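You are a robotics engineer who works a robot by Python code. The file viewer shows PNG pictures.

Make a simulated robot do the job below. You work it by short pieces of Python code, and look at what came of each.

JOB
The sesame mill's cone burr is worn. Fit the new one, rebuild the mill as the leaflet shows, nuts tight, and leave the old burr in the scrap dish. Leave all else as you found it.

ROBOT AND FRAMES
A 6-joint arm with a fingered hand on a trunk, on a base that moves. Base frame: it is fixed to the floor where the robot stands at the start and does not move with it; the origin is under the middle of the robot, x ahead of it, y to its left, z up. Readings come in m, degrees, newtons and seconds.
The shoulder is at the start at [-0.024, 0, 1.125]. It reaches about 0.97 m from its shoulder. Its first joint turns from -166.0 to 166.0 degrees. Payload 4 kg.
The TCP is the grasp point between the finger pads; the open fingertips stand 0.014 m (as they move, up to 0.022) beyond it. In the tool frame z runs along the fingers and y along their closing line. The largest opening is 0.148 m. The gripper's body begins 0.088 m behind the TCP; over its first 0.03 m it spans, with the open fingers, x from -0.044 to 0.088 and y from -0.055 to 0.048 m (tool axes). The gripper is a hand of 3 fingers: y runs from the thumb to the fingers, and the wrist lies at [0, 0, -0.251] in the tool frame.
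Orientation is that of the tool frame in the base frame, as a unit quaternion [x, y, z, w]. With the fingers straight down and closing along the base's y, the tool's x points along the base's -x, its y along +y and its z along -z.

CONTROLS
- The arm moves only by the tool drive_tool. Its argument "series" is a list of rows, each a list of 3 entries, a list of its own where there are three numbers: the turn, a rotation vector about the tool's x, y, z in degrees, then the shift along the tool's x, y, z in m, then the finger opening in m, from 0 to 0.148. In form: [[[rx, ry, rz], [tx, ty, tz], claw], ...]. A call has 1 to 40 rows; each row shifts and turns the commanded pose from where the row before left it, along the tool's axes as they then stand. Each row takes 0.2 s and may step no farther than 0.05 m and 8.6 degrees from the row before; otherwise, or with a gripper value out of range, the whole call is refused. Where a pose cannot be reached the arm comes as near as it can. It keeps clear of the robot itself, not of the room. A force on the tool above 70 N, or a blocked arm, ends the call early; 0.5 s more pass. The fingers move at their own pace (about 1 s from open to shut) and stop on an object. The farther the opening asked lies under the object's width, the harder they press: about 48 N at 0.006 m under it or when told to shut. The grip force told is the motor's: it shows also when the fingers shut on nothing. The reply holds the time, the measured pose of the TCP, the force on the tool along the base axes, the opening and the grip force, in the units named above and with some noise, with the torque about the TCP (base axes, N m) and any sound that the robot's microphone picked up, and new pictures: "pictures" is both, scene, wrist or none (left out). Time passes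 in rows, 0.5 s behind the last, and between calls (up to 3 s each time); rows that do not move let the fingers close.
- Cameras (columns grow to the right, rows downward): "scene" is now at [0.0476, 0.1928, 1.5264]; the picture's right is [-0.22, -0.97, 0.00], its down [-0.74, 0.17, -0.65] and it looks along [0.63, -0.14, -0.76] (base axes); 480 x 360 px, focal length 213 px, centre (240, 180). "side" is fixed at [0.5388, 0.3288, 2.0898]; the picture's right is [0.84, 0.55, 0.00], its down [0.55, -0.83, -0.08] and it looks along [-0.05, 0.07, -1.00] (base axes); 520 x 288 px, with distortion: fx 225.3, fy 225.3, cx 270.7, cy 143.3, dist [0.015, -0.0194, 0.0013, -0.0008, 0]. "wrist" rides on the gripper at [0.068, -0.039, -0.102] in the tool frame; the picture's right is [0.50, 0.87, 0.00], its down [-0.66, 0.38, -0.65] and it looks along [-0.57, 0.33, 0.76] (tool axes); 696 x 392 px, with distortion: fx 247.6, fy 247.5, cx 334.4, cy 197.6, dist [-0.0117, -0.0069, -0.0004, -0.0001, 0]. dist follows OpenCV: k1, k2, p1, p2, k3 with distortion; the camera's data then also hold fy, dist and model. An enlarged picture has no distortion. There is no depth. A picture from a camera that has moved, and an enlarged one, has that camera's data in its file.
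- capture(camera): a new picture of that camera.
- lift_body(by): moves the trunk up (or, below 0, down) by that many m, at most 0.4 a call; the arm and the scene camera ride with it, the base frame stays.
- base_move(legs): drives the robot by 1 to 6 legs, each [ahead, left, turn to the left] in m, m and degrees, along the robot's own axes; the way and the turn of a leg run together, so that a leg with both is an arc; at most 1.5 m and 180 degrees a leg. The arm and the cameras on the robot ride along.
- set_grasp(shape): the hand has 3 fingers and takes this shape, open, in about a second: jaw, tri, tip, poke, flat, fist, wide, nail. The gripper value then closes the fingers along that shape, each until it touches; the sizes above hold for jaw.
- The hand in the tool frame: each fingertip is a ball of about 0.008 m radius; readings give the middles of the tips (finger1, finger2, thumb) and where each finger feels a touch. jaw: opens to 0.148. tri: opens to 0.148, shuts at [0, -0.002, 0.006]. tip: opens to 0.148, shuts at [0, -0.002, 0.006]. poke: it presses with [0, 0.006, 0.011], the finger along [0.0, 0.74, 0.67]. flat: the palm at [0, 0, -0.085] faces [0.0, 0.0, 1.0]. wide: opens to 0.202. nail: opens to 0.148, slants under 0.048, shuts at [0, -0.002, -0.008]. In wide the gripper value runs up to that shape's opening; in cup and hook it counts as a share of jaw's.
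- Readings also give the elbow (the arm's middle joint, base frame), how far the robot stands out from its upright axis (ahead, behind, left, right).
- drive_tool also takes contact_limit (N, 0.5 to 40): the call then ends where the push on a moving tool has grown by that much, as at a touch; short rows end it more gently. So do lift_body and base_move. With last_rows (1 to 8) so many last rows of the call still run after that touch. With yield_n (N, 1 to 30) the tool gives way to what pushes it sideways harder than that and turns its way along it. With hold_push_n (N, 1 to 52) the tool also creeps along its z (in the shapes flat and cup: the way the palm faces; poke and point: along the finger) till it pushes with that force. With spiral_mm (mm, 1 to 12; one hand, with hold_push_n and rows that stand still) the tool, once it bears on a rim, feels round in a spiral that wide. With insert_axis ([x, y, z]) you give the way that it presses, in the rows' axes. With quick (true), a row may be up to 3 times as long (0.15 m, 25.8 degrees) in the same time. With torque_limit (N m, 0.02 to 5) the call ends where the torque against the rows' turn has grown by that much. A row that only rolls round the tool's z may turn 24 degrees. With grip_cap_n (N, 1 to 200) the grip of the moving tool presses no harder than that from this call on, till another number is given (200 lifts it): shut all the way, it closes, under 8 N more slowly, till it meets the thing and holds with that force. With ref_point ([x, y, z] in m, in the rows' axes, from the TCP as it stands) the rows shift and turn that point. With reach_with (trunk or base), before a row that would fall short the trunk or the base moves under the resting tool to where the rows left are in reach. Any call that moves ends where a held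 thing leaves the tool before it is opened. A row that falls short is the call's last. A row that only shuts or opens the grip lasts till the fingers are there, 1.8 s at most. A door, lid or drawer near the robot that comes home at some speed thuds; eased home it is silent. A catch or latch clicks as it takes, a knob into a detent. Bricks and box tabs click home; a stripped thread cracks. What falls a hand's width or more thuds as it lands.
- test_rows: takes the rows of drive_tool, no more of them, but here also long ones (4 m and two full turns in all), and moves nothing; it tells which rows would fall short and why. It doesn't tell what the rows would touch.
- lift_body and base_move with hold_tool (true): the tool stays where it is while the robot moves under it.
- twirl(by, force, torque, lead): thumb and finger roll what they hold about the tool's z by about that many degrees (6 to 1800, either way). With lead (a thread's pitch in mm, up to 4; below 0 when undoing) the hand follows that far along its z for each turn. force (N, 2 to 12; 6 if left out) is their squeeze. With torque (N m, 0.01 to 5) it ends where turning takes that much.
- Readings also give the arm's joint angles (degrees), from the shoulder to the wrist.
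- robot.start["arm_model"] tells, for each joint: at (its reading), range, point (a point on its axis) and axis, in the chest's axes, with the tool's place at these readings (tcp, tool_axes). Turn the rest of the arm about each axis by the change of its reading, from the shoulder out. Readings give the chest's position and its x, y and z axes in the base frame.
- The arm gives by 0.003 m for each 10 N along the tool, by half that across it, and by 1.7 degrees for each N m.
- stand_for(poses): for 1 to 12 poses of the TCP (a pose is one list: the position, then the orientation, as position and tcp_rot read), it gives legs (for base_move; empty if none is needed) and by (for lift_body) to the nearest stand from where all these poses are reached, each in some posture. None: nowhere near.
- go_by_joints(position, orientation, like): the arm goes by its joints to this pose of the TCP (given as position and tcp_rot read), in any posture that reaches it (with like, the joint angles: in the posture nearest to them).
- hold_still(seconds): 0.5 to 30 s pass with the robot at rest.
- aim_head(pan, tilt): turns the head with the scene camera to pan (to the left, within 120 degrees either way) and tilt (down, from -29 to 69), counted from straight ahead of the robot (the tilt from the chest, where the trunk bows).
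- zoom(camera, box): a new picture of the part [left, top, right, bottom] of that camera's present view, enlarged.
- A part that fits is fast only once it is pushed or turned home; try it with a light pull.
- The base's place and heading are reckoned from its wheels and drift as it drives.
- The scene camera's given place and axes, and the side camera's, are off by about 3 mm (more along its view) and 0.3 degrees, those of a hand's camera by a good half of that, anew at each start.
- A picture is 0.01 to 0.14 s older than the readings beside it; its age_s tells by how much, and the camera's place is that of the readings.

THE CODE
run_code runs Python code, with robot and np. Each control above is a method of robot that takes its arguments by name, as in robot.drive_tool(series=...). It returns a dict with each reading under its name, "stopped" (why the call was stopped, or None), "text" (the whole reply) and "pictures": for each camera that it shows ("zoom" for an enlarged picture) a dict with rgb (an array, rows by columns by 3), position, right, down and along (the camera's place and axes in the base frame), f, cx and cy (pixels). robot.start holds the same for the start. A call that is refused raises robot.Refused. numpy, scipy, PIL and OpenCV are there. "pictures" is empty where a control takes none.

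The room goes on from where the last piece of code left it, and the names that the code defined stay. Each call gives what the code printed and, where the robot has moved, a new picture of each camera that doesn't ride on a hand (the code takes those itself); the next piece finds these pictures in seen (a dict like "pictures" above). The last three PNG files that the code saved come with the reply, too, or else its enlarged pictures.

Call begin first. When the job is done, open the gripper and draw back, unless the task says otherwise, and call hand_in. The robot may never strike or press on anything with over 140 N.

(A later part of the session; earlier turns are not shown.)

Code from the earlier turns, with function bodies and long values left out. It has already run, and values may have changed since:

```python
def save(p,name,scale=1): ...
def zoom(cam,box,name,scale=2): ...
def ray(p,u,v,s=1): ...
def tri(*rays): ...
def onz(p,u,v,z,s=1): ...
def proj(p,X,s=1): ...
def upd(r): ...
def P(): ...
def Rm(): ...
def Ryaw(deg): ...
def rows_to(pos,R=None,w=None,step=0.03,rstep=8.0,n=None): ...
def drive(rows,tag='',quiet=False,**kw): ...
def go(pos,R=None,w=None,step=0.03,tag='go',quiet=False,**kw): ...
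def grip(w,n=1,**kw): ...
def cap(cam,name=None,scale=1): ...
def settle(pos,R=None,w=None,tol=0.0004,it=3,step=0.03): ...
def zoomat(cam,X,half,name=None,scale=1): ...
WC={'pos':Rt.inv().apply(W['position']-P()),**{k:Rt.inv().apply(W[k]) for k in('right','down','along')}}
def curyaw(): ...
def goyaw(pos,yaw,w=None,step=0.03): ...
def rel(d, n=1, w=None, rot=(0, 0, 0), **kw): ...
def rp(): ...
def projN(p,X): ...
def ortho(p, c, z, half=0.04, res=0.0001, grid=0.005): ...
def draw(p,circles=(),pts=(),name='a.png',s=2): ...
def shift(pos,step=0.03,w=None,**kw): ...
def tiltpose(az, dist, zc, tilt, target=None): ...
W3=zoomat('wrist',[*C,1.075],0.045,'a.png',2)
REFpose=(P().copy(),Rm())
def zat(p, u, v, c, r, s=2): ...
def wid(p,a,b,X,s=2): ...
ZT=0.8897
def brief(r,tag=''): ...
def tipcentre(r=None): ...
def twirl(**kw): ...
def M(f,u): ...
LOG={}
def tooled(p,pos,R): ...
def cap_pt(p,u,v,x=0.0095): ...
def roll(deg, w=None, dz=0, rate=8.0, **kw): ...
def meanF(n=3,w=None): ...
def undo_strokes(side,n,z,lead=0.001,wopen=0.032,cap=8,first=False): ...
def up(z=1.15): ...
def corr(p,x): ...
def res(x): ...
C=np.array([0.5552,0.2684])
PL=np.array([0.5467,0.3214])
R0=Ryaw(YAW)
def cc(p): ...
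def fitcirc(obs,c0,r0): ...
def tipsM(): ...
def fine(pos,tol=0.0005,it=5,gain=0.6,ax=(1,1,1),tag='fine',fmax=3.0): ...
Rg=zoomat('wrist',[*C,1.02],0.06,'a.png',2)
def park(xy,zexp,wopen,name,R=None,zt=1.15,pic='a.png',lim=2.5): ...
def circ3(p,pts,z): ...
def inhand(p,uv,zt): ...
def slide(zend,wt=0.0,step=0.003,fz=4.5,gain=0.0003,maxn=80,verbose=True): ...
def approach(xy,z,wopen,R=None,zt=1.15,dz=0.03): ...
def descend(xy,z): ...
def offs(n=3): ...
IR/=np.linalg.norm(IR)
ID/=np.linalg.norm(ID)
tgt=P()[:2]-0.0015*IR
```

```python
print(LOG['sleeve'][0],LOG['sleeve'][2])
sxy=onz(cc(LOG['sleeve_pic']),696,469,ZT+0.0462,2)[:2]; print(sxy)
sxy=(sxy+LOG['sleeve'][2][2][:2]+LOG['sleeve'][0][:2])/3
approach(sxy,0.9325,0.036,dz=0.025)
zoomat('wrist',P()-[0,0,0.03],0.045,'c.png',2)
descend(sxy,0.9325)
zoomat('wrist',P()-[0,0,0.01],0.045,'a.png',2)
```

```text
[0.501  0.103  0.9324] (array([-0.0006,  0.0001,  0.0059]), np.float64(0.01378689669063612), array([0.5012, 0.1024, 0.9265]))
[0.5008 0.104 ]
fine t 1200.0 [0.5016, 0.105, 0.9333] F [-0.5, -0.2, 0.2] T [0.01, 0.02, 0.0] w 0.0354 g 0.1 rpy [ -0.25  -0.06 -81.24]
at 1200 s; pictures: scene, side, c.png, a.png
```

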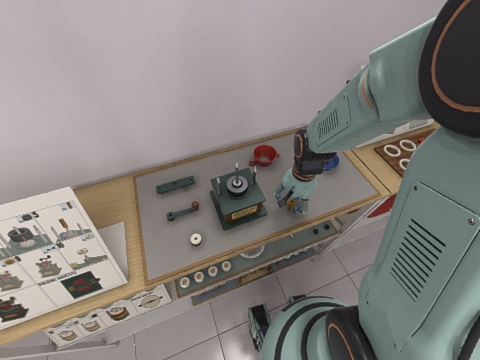

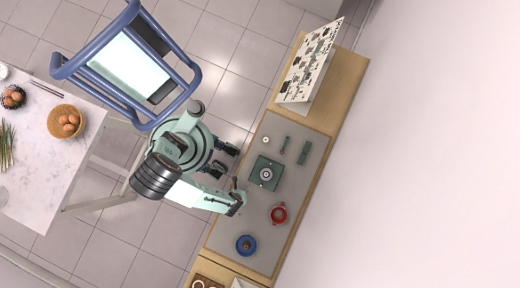

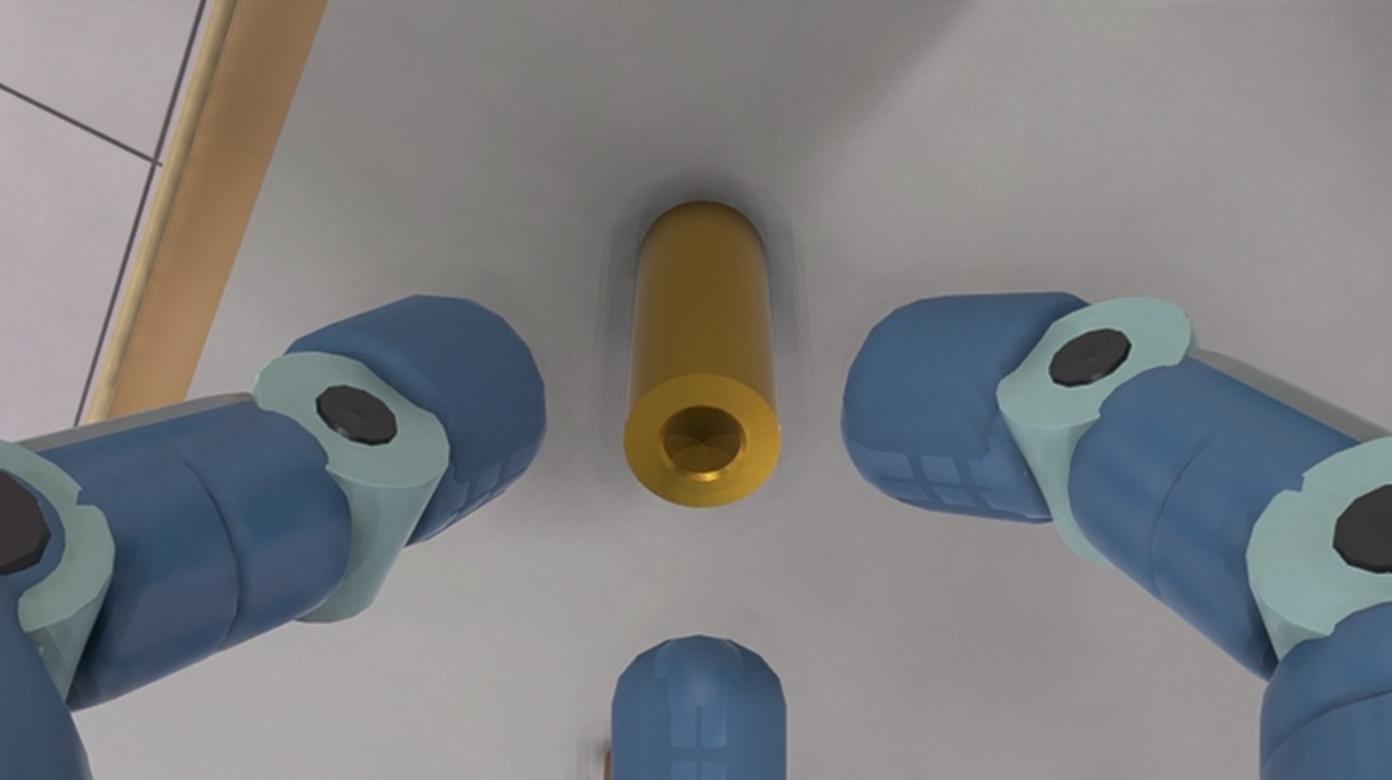

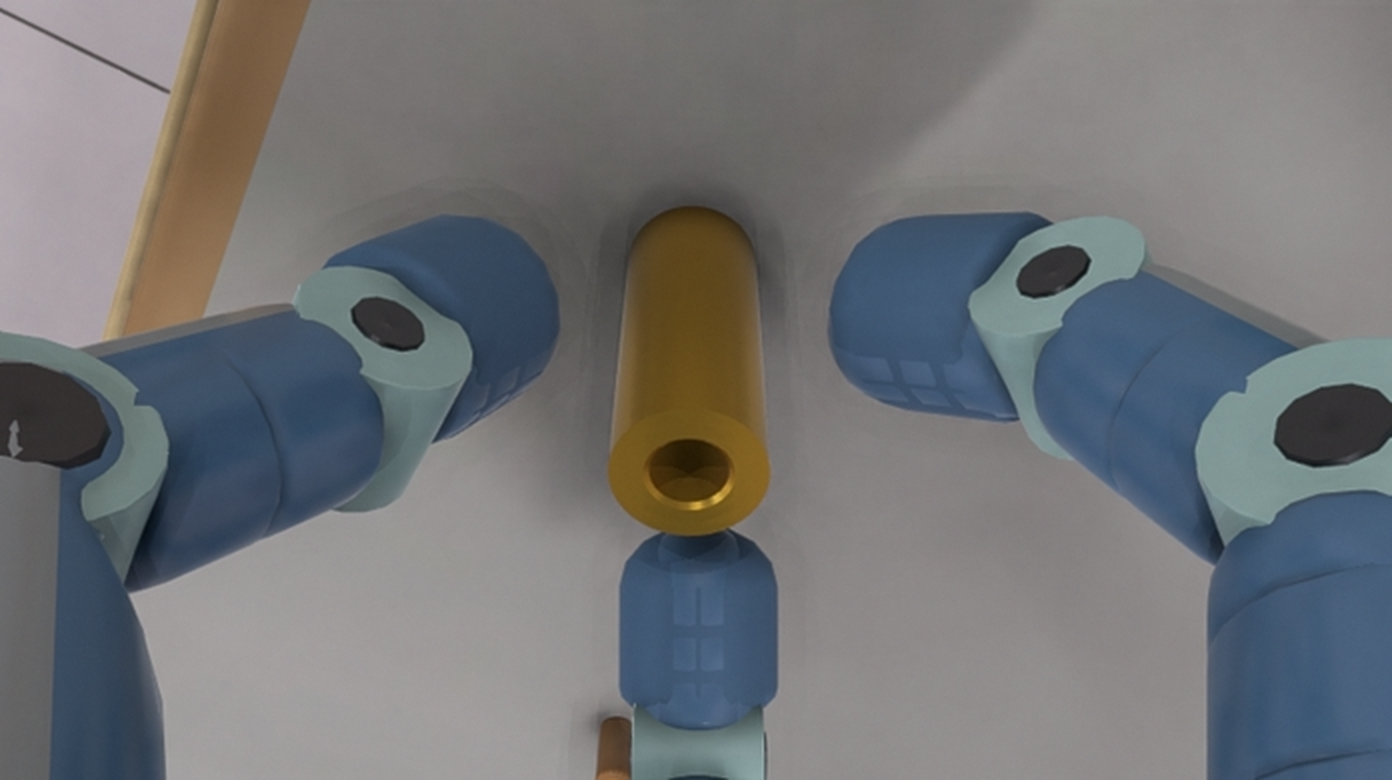

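```python
fine([0.5016,0.1036,0.9328],it=3)
r=grip(0.0,3,grip_cap_n=4); print(tipcentre())
r=grip(0.0,2,grip_cap_n=10); print(tipcentre())
zg=P()[2]-ZT; print('tcp over bottom',zg)
rel([0,0,0.02],4,quiet=True)
shift([*P()[:2],1.17],step=0.025,quiet=True)
shift([*C,1.17],step=0.025,quiet=True)
off=offs(); print(off); TB=C-off
fine([*TB,1.0992+zg+0.012],it=6)
I1=zoomat('wrist',P()-[0,0,0.04],0.035,'a.png',2)
I2=zoomat('scene',[*C,1.11],0.04,'b.png',2)
```

```text
fine t 1201.5 [0.5035, 0.1023, 0.933] F [-0.3, 0.0, 0.3] T [0.0, 0.03, 0.02] w 0.0354 g 0.1 rpy [ -0.25  -0.06 -81.24]  
grip t 1203.3 [0.5034, 0.1023, 0.9327] F [0.2, -0.1, -1.3] T [0.05, 0.02, 0.01] w 0.0136 g 4.2 rpy [ -0.25  -0.06 -81.24]  {'mean force': [-0.11, -0.13, 0.02], 'touch': [[0.0061, 0.0054, 0.0061], [-0.0067, 0.0054, 0.0046], [-0.0001, -0.0084, 0.0058]]}
(array([0.0003, 0.0006, 0.0056]), np.float64(0.014588552701405934), array([0.5039, 0.1027, 0.9271]))
grip t 1204.1 [0.5034, 0.1023, 0.9327] F [-0.7, -0.1, 0.6] T [0.04, 0.03, 0.02] w 0.0135 g 9.6 rpy [ -0.25  -0.06 -81.24]  {'mean force': [0.0, -0.33, 0.3], 'touch': [[0.0066, 0.0041, 0.0051], [-0.0084, 0.0048, 0.0043], [-0.0009, -0.0071, 0.0059]]}
(array([0.0001, 0.0009, 0.0054]), np.float64(0.014253256038103118), array([0.5043, 0.1025, 0.9273]))
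tcp over bottom 0.04299999999999993
[ 0.0022 -0.0003]
fine t 1213.9 [0.5537, 0.2691, 1.1551] F [-0.1, -1.1, -0.4] T [0.02, 0.01, 0.04] w 0.0133 g 9.7 rpy [ -0.15   0.17 -81.24]  {'touch': [[0.0073, 0.0042, 0.0045], [-0.008, 0.0059, 0.0046], [-0.0009, -0.0068, 0.0061]]}
at 1214 s; pictures: scene, side, a.png, b.png
```

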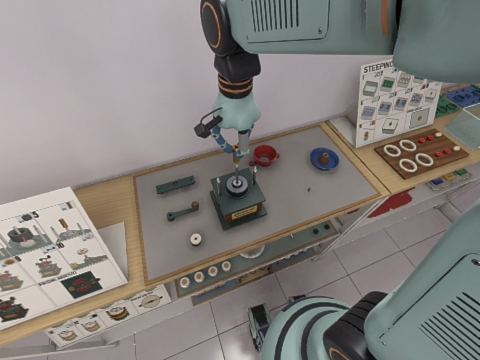

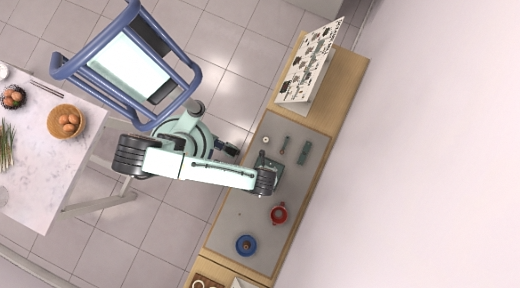

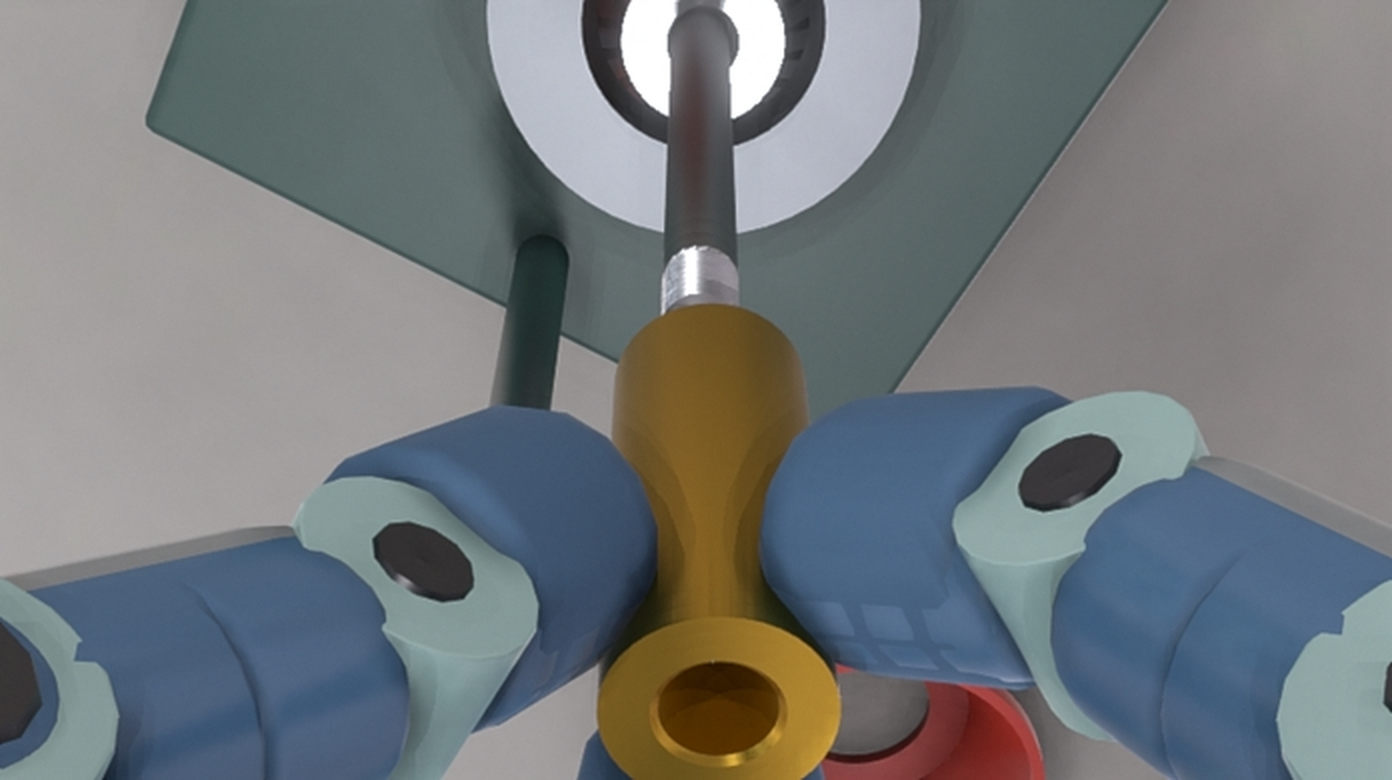

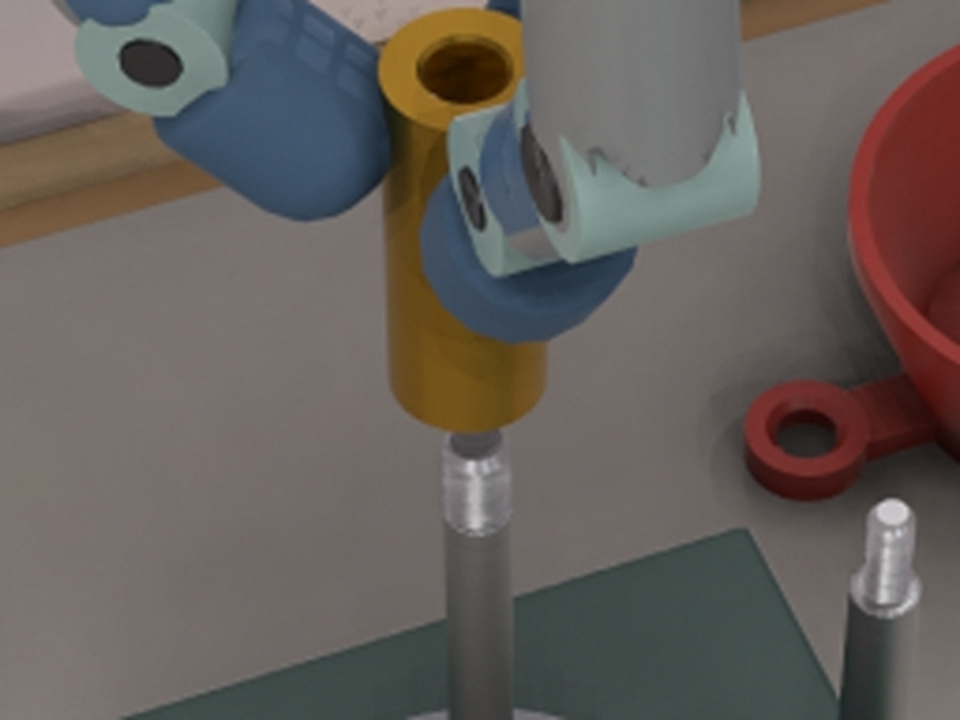

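```python
TB=np.array([0.5531,0.2684])
shift([*TB,1.146],step=0.003,quiet=True); fine([*TB,1.1455],it=6,ax=(1,1,0.5))
c=slide(1.125,wt=0.65,step=0.0015,fz=3,gain=0.0005)
zoomat('wrist',P()-[0,0,0.03],0.045,'a.png',2)
```

```text
fine t 1217.7 [0.5531, 0.2677, 1.1442] F [0.3, -0.2, -1.2] T [0.01, 0.01, 0.01] w 0.0127 g 10.0 rpy [ -0.15   0.17 -81.24]  {'touch': [[0.0064, 0.0063, 0.0059], [-0.0074, 0.0054, 0.0044], [0.0004, -0.0071, 0.0059]]}
[0.5538, 0.269, 1.1435] [-0.49  0.13 -0.72] 
[0.5531, 0.2678, 1.1417] [-0.15  0.03 -1.15] 
[0.5532, 0.2686, 1.1409] [-0.24 -0.15 -1.09] 
[0.5508, 0.2685, 1.1397] [-0.23  0.34 -0.56] 
[0.5535, 0.2677, 1.1368] [ 0.22 -0.39 -0.8 ] 
[0.5521, 0.2694, 1.1356] [ 0.06 -0.15 -0.4 ] 
[0.5539, 0.2689, 1.1338] [ 0.3  -0.15 -0.9 ] 
[0.552, 0.269, 1.1339] [-0.17 -0.27 -0.63] 
[0.5531, 0.2691, 1.1317] [-0.02  0.12 -0.52] 
[0.5525, 0.268, 1.1307] [ 0.18 -0.27 -1.02] 
[0.5529, 0.2681, 1.1285] [-0.01 -0.11 -0.68] 
[0.5528, 0.269, 1.128] [ 0.05 -0.12 -1.05] 
[0.5529, 0.267, 1.1257] [ 0.04  0.04 -0.77] 
[0.5529, 0.267, 1.1257] [-0.21  0.02 -0.88] 
[0.5535, 0.2678, 1.1239] [ 0.29  0.11 -0.76] 
reached [0.5535 0.2678 1.1239]
at 1232 s; pictures: scene, side, a.png
```

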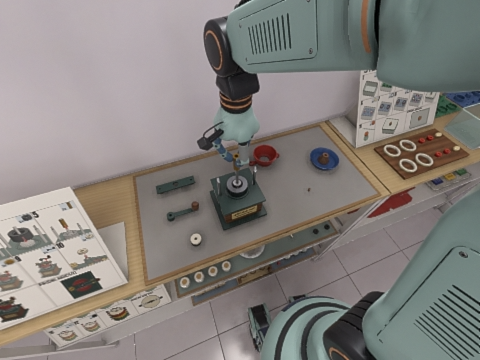

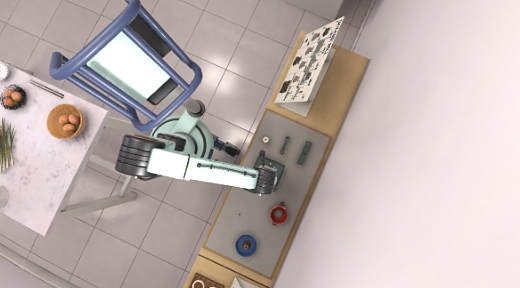

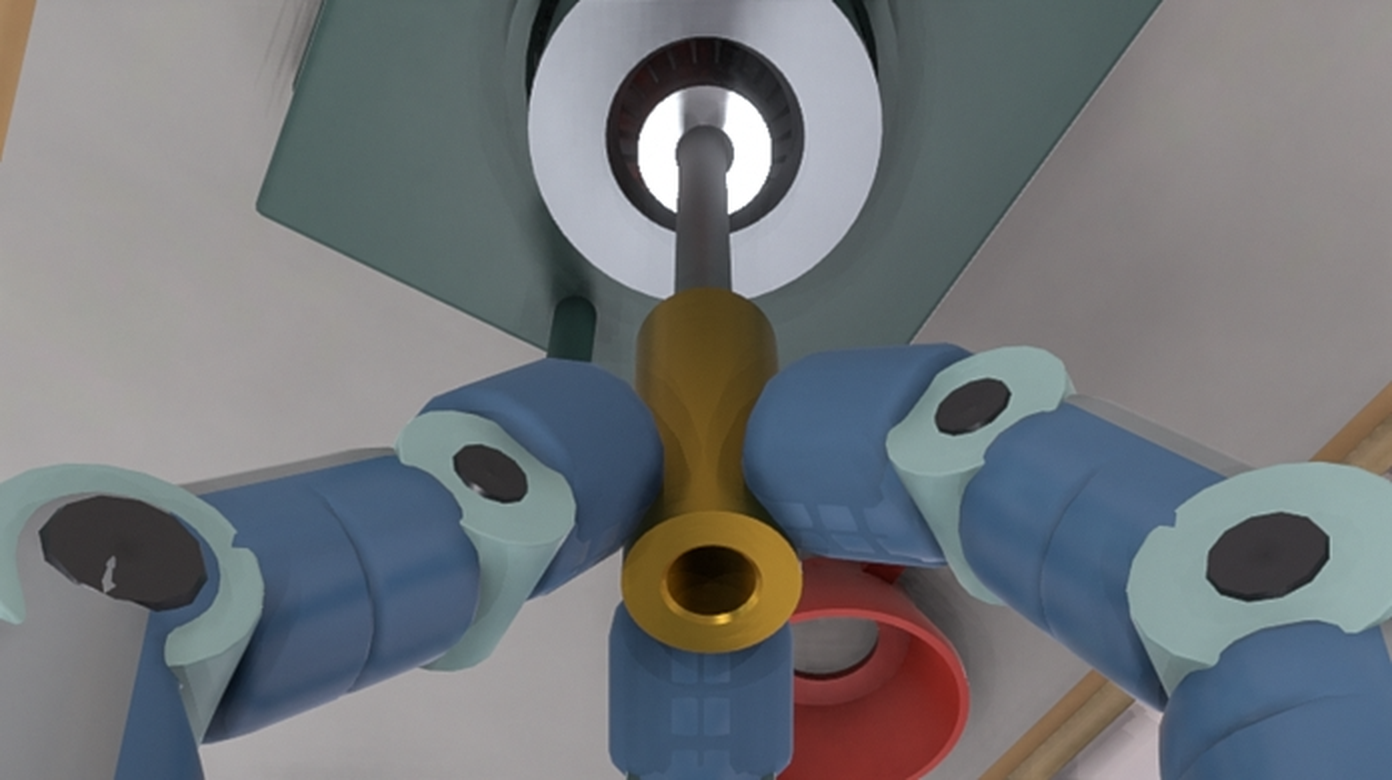

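```python
c=slide(1.066,wt=0.65,step=0.005,fz=3.5,gain=0.0004,verbose=False)
c=slide(1.05,wt=0.65,step=0.002,fz=2.5)
if c and P()[2]<1.061:
    grip(0.036,2)
    zoomat('wrist',P()-[0,0,0.015],0.05,'b.png',2)
    shift([*P()[:2],1.07],step=0.005,quiet=True); shift([*C,1.15],step=0.02,quiet=True)
    zoomat('scene',[*C,1.04],0.07,'c.png',2)
    print(LOG['hopper'][0],LOG['hopper'][2])
    hp=LOG['hopper_pic']
    hxy,hr=circ3(hp,[(428,365),(936,365),(682,576),(680,146),(500,512),(870,510)],ZT+0.040); print(hxy,hr)
    for z in (0.036,0.044): print(circ3(hp,[(428,365),(936,365),(682,576),(680,146),(500,512),(870,510)],ZT+z))
    print('hole',circ3(hp,[(598,300),(773,300),(686,228),(686,384)],ZT+0.002),'ear',onz(cc(hp),836,70,ZT+0.009,2))
```

```text
reached [0.5531 0.2687 1.065 ]
[0.552, 0.2688, 1.0641] [-0.37  0.14 -0.84] 
[0.5517, 0.2676, 1.0606] [-0.62  0.4  -0.84] 
[0.554, 0.2682, 1.0598] [ 0.22  0.07 -0.39] 
[0.552, 0.2676, 1.0563] [-1.08  0.22 -0.42] 
[0.5533, 0.2677, 1.0563] [-0.45  0.24  3.55] 
contact [0.5533 0.2677 1.0563] [-0.45  0.24  3.55]
grip t 1251.1 [0.5533, 0.2677, 1.0563] F [-0.8, -0.4, 0.0] T [0.01, -0.03, -0.02] w 0.0377 g 0.0 rpy [ -0.15   0.17 -81.24]  {'mean force': [-0.1, 0.07, 0.64]}
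[0.7251 0.1285 0.926 ] (array([ 0.001 , -0.0041,  0.0058]), np.float64(0.04722289961756379), array([0.7209, 0.1289, 0.9202]))
[0.7186 0.1308] 0.04321182309275447
(array([0.7204, 0.1284]), np.float64(0.0449483062266251))
(array([0.7168, 0.1332]), np.float64(0.04147533995889139))
hole (array([0.72  , 0.1291]), np.float64(0.018692294805959454)) ear [0.709  0.1825 0.8987]
at 1254 s; pictures: scene, side, b.png, c.png
```

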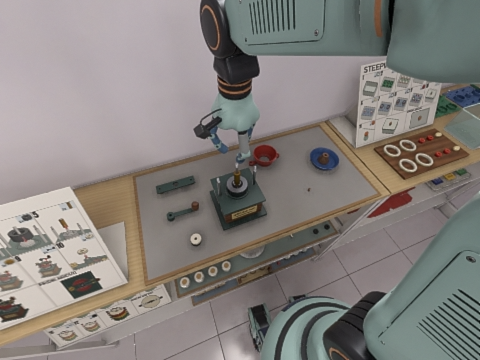

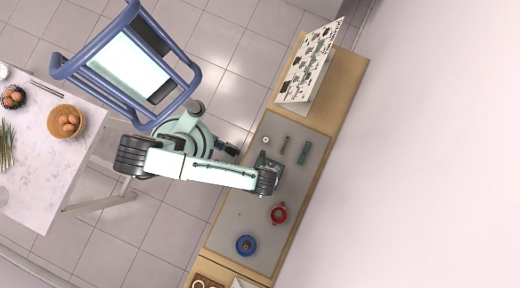

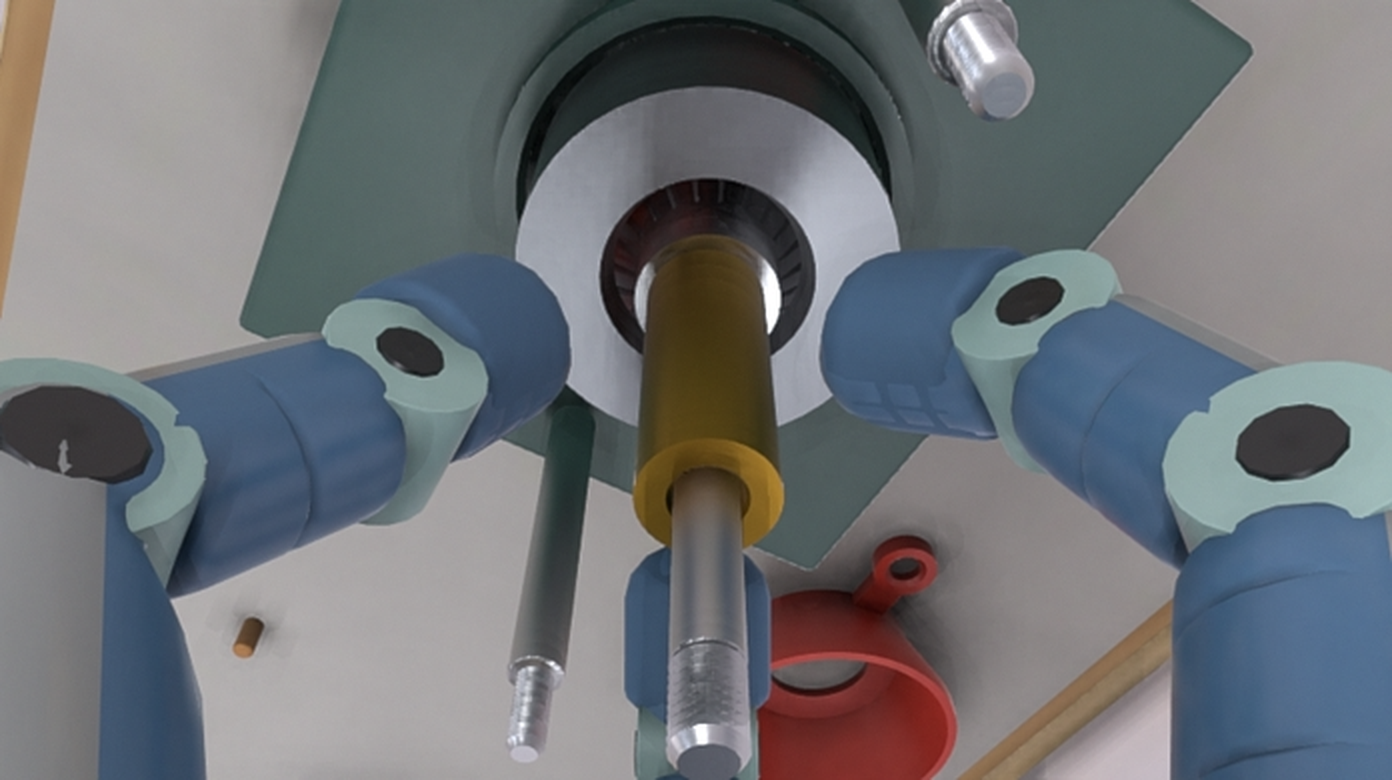

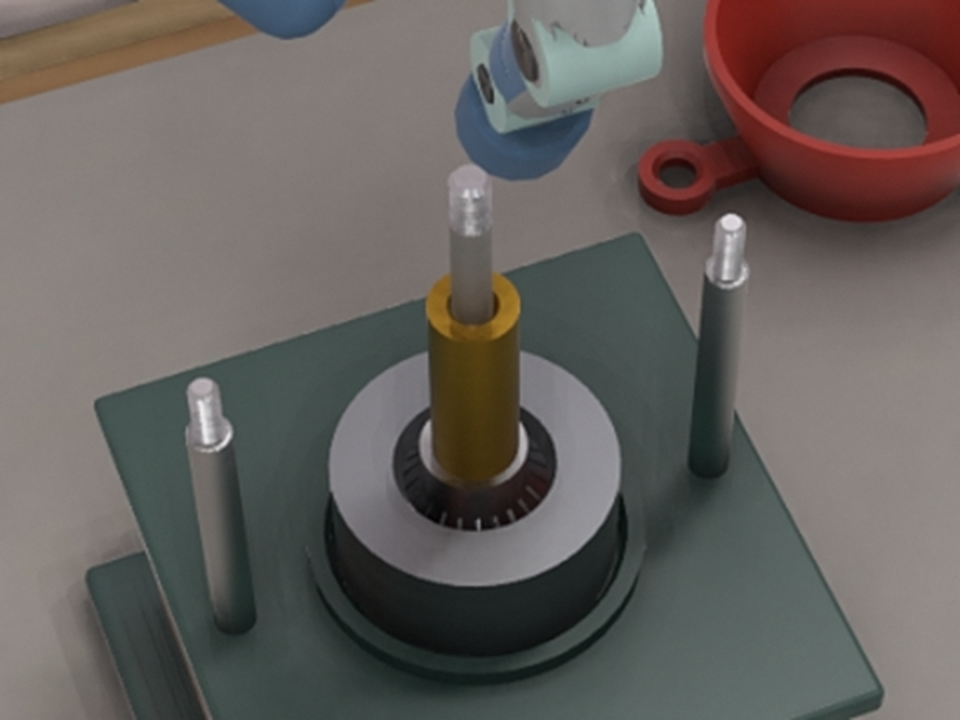

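```python
grip(0.06,quiet=True); shift([*C,1.125],quiet=True); fine([*C,1.12],it=3)
Sl=zoomat('wrist',[*C,1.02],0.06,'a.png',2)
shift([*C,1.15],quiet=True); shift([0.48,0.40,1.15],quiet=True)
go(REFpose[0]+[0.0,0.005,0.03],REFpose[1],0.09,quiet=True); go(REFpose[0],REFpose[1])
Sl2=zoomat('wrist',[*C,1.045],0.06,'b.png',2)
print(zat(cc(Rg),683,453,C,.0088),zat(cc(Rg),683,484,C,.004),zat(cc(Rg),683,596,C,.004))
```

```text
fine t 1256.6 [0.5552, 0.2673, 1.1217] F [-1.1, -0.4, 0.5] T [0.02, 0.04, 0.0] w 0.0605 g 0.0 rpy [ -0.15   0.17 -81.24]  
go t 1260.7 [0.4396, 0.3271, 1.0923] F [-0.2, -0.1, -0.9] T [0.03, 0.04, 0.01] w 0.0887 g 0.1 rpy [ 12.95 -21.51 -77.66]  
1.058495117827227 1.0572674177821955 1.087109160953239
at 1261 s; pictures: scene, side, a.png, b.png
```

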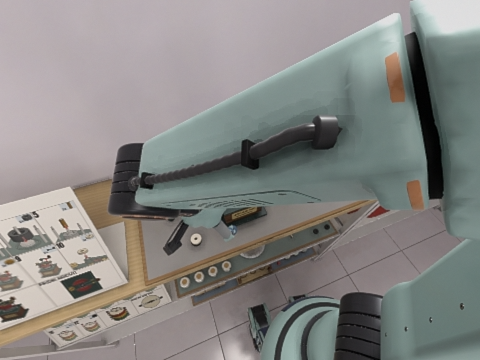

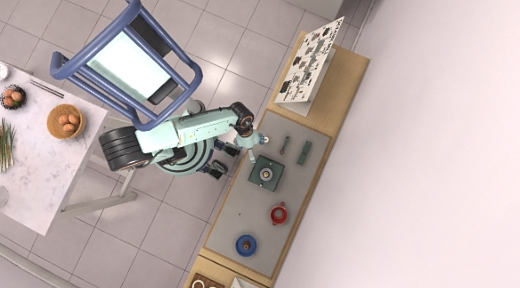

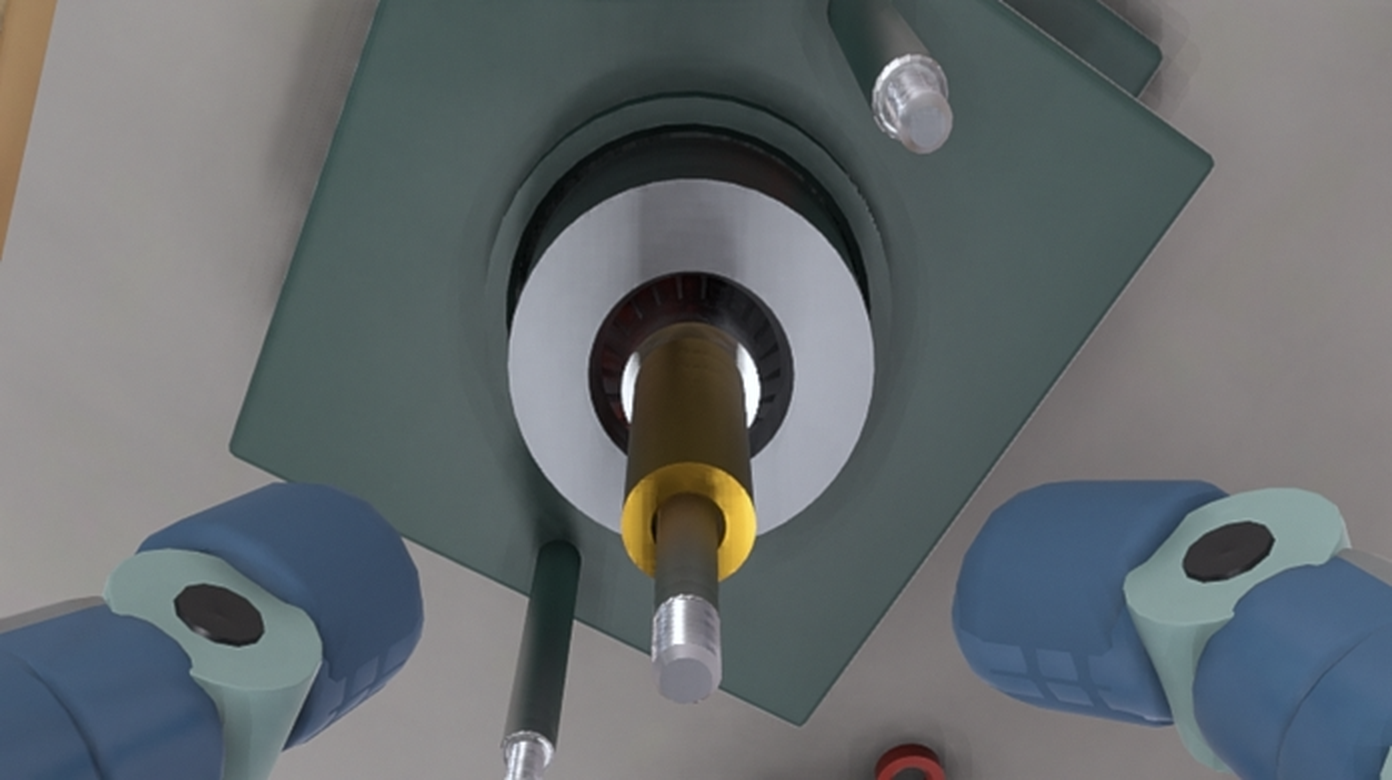

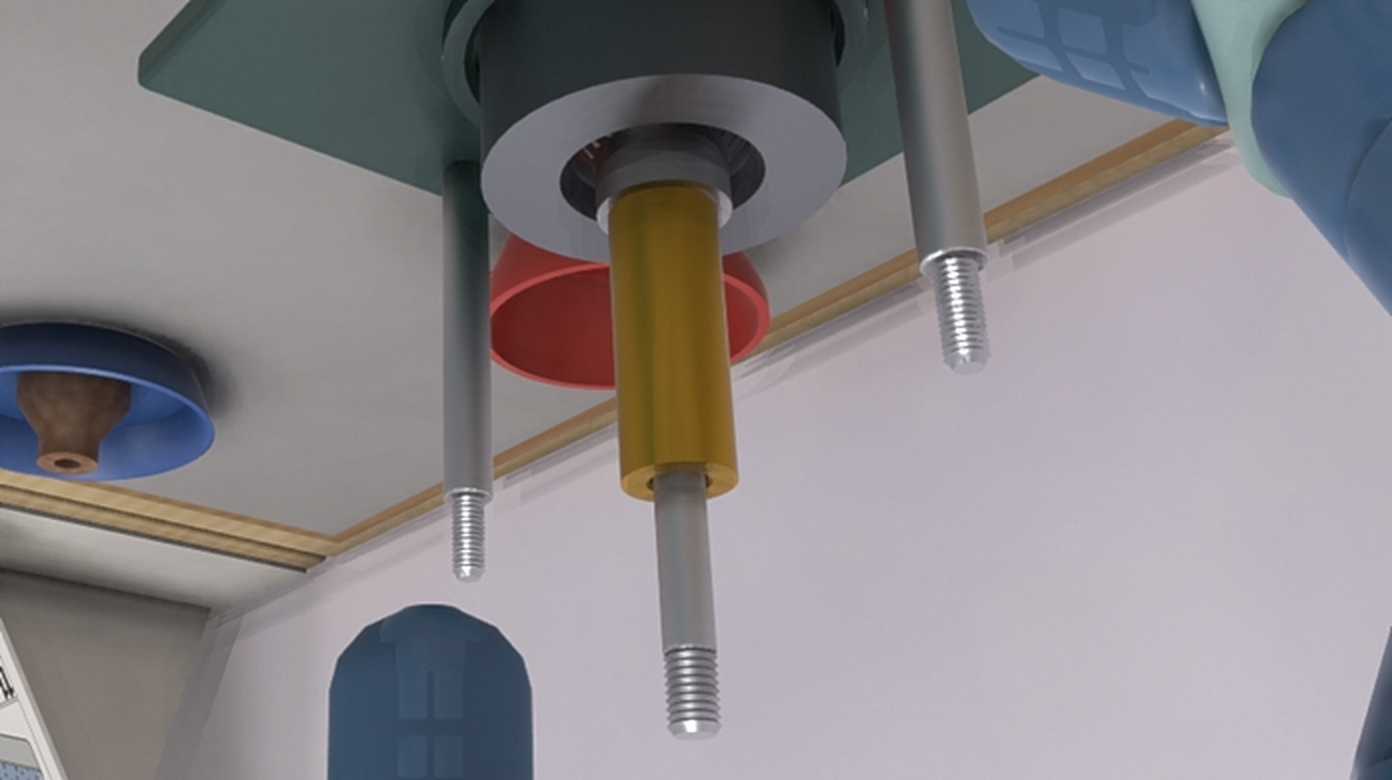

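```python
q=cc(Sl2); w3=cc(W3)
print('now: sleeve top',zat(q,679,462,C,.0088),zat(q,680,481,C,0),'spindle top',zat(q,694,731,C,0),'thread',zat(q,690,645,C,.004),'postL top',zat(q,967,364,PL,0),'shoulderL',zat(q,953,249,PL,.0047),'ring',zat(q,663,74,C,.03),'burr',zat(q,664,177,C,.0107),'sleeve foot',zat(q,664,183,C,.0088))
print('orig: hub foot',zat(w3,685,241,C,.0116),'black top',zat(w3,703,620,C,0),'bridge top',zat(w3,680,180,C,.0088),'brass top',zat(w3,1059,162,PL,0))
```

```text
now: sleeve top 1.0591822461012224 1.0587902262979751 spindle top 1.0969922769281668 thread 1.0855102599961812 postL top 1.0596302908375157 shoulderL 1.0453264281918304 ring 1.0055229732497146 burr 1.0115584915465283 sleeve foot 1.0115074490362914
orig: hub foot 1.0604936252431183 black top 1.101325910352694 bridge top 1.051640754711322 brass top 1.0650412320823004
at 1261 s; pictures: none, as the robot has not moved
```

```python
go(REFpose[0]+[0,0.02,0.06],REFpose[1],quiet=True)
go([0.48,0.38,1.16],R0,quiet=True)
hxy=np.array([0.7195,0.1298])
approach(hxy,0.93,0.102,zt=1.16,dz=0.06)
Hq=zoomat('wrist',[*hxy,0.91],0.08,'a.png',2)
zoomat('scene',[*hxy,0.91],0.06,'b.png',2)
```

```text
at 1269 s; pictures: scene, side, a.png, b.png
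```

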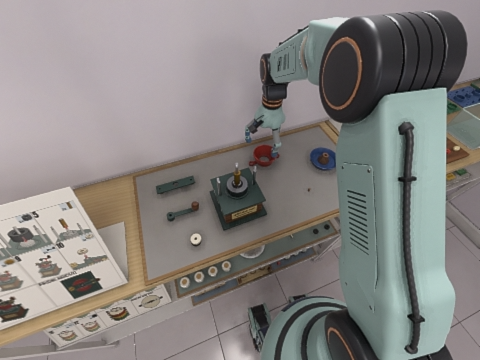

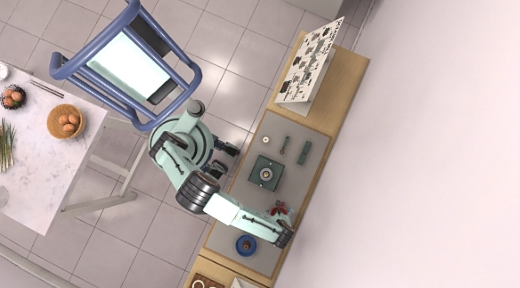

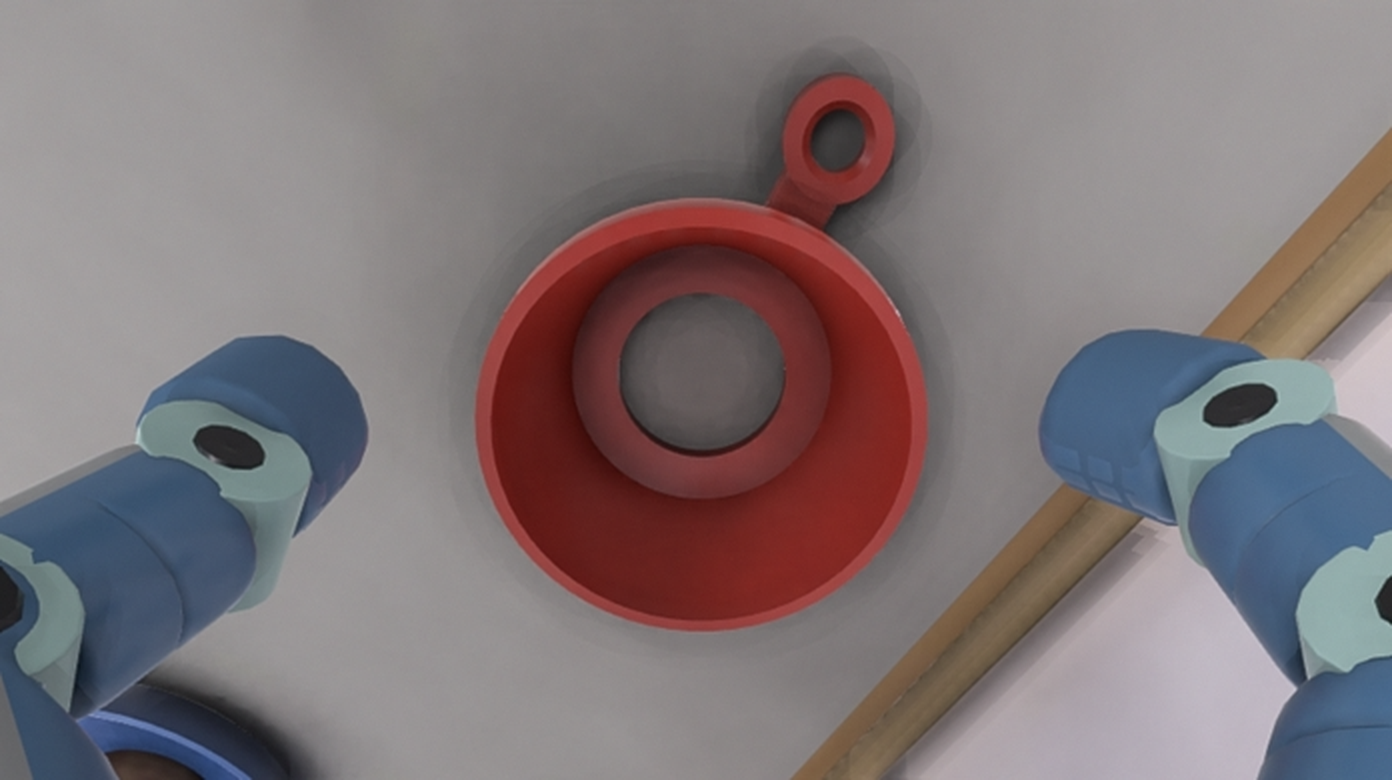

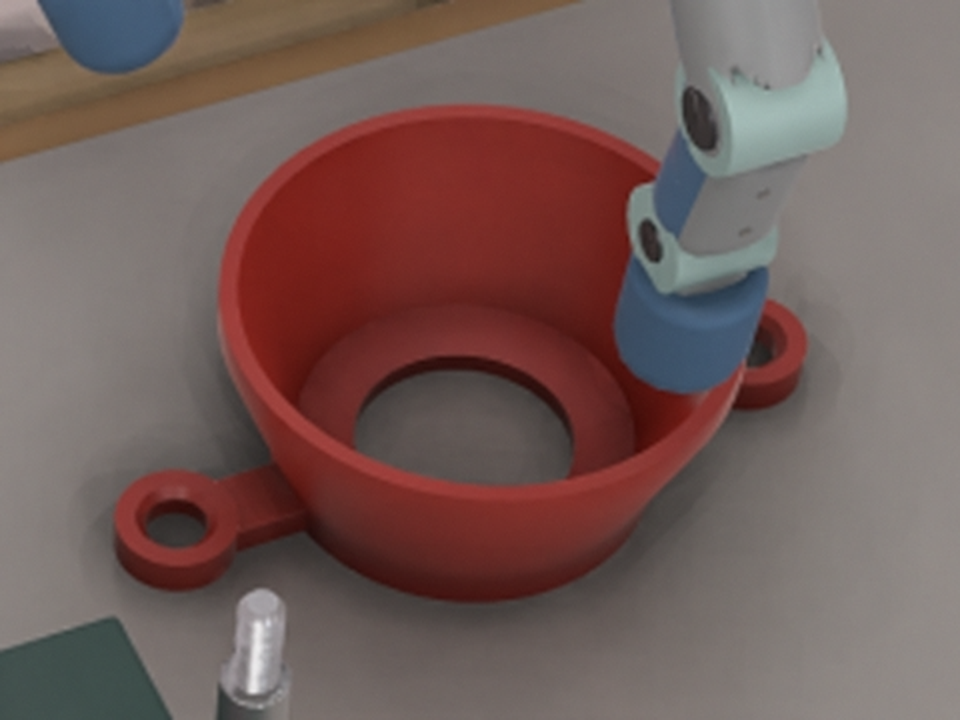

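```python
hc,_=circ3(Hq,[(620,372),(785,372),(702,293),(702,457)],ZT+0.002); print(hc,_)
print(circ3(Hq,[(475,415),(928,415),(701,632),(701,198)],ZT+0.040))
for z in(0.006,0.008,0.010):
    e=onz(cc(Hq),839,139,ZT+z,2)[:2]; print(z,e,np.degrees(np.arctan2(*(e-hc)[::-1]))-90,np.linalg.norm(e-hc))
hxy=hc
shift([*hxy,0.95],step=0.01,contact_limit=3,quiet=True)
descend(hxy,0.9295)
r=grip(0.07,4,grip_cap_n=5); print(tipcentre())
r=grip(0.07,3,grip_cap_n=12); print(tipcentre())
zg=P()[2]-ZT
Gh3=zoomat('wrist',P()-[0,0,0.015],0.07,'a.png',2)
rel([0,0,0.02],5); print(meanF())
Gh4=zoomat('wrist',P()-[0,0,0.015],0.07,'b.png',2)
```

```text
[0.7209 0.1279] 0.018770064649300287
(array([0.7199, 0.129 ]), np.float64(0.04370569360842061))
0.006 [0.7107 0.1816] 10.783485625685657 0.0545976751410029
0.008 [0.7103 0.1817] 11.18892205490178 0.054785258347640385
0.01 [0.7098 0.1818] 11.59157155056478 0.05497556599507945
fine t 1273.1 [0.7211, 0.1278, 0.9292] F [-0.9, -0.2, 0.5] T [-0.01, 0.0, 0.02] w 0.0981 g 0.1 rpy [ -0.09  -0.07 -80.92]  
grip t 1274.5 [0.7211, 0.1278, 0.9289] F [0.0, 0.3, -0.2] T [-0.02, 0.01, 0.0] w 0.0808 g 5.1 rpy [ -0.09  -0.07 -80.92]  {'mean force': [-0.08, -0.1, -0.15], 'touch': [[0.0377, 0.0212, 0.004], [-0.0383, 0.021, 0.0037], [0.0003, -0.0432, 0.0013]]}
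(array([0.0007, 0.001 , 0.0062]), np.float64(0.048886102481709326), array([0.7219, 0.1287, 0.9227]))
grip t 1275.3 [0.7211, 0.1278, 0.929] F [-0.2, 0.5, 0.0] T [0.01, 0.0, -0.02] w 0.0791 g 11.9 rpy [ -0.09  -0.07 -80.92]  {'mean force': [-0.23, 0.2, 0.24], 'touch': [[0.0382, 0.0212, 0.0036], [-0.0376, 0.0212, 0.0039], [-0.0003, -0.0425, 0.0027]]}
(array([0.0009, 0.0009, 0.006 ]), np.float64(0.047605750891473876), array([0.7219, 0.1288, 0.923 ]))
 t 1276.8 [0.7213, 0.1289, 0.9485] F [-0.5, -0.6, -1.7] T [-0.02, 0.02, 0.05] w 0.079 g 12.4 rpy [ -0.09  -0.07 -80.92]  {'touch': [[0.0383, 0.0209, 0.0038], [-0.0367, 0.0208, 0.0046], [0.0002, -0.0427, 0.0017]]}
[-0.06 -0.05 -1.13]
at 1277 s; pictures: scene, side, a.png, b.png
```

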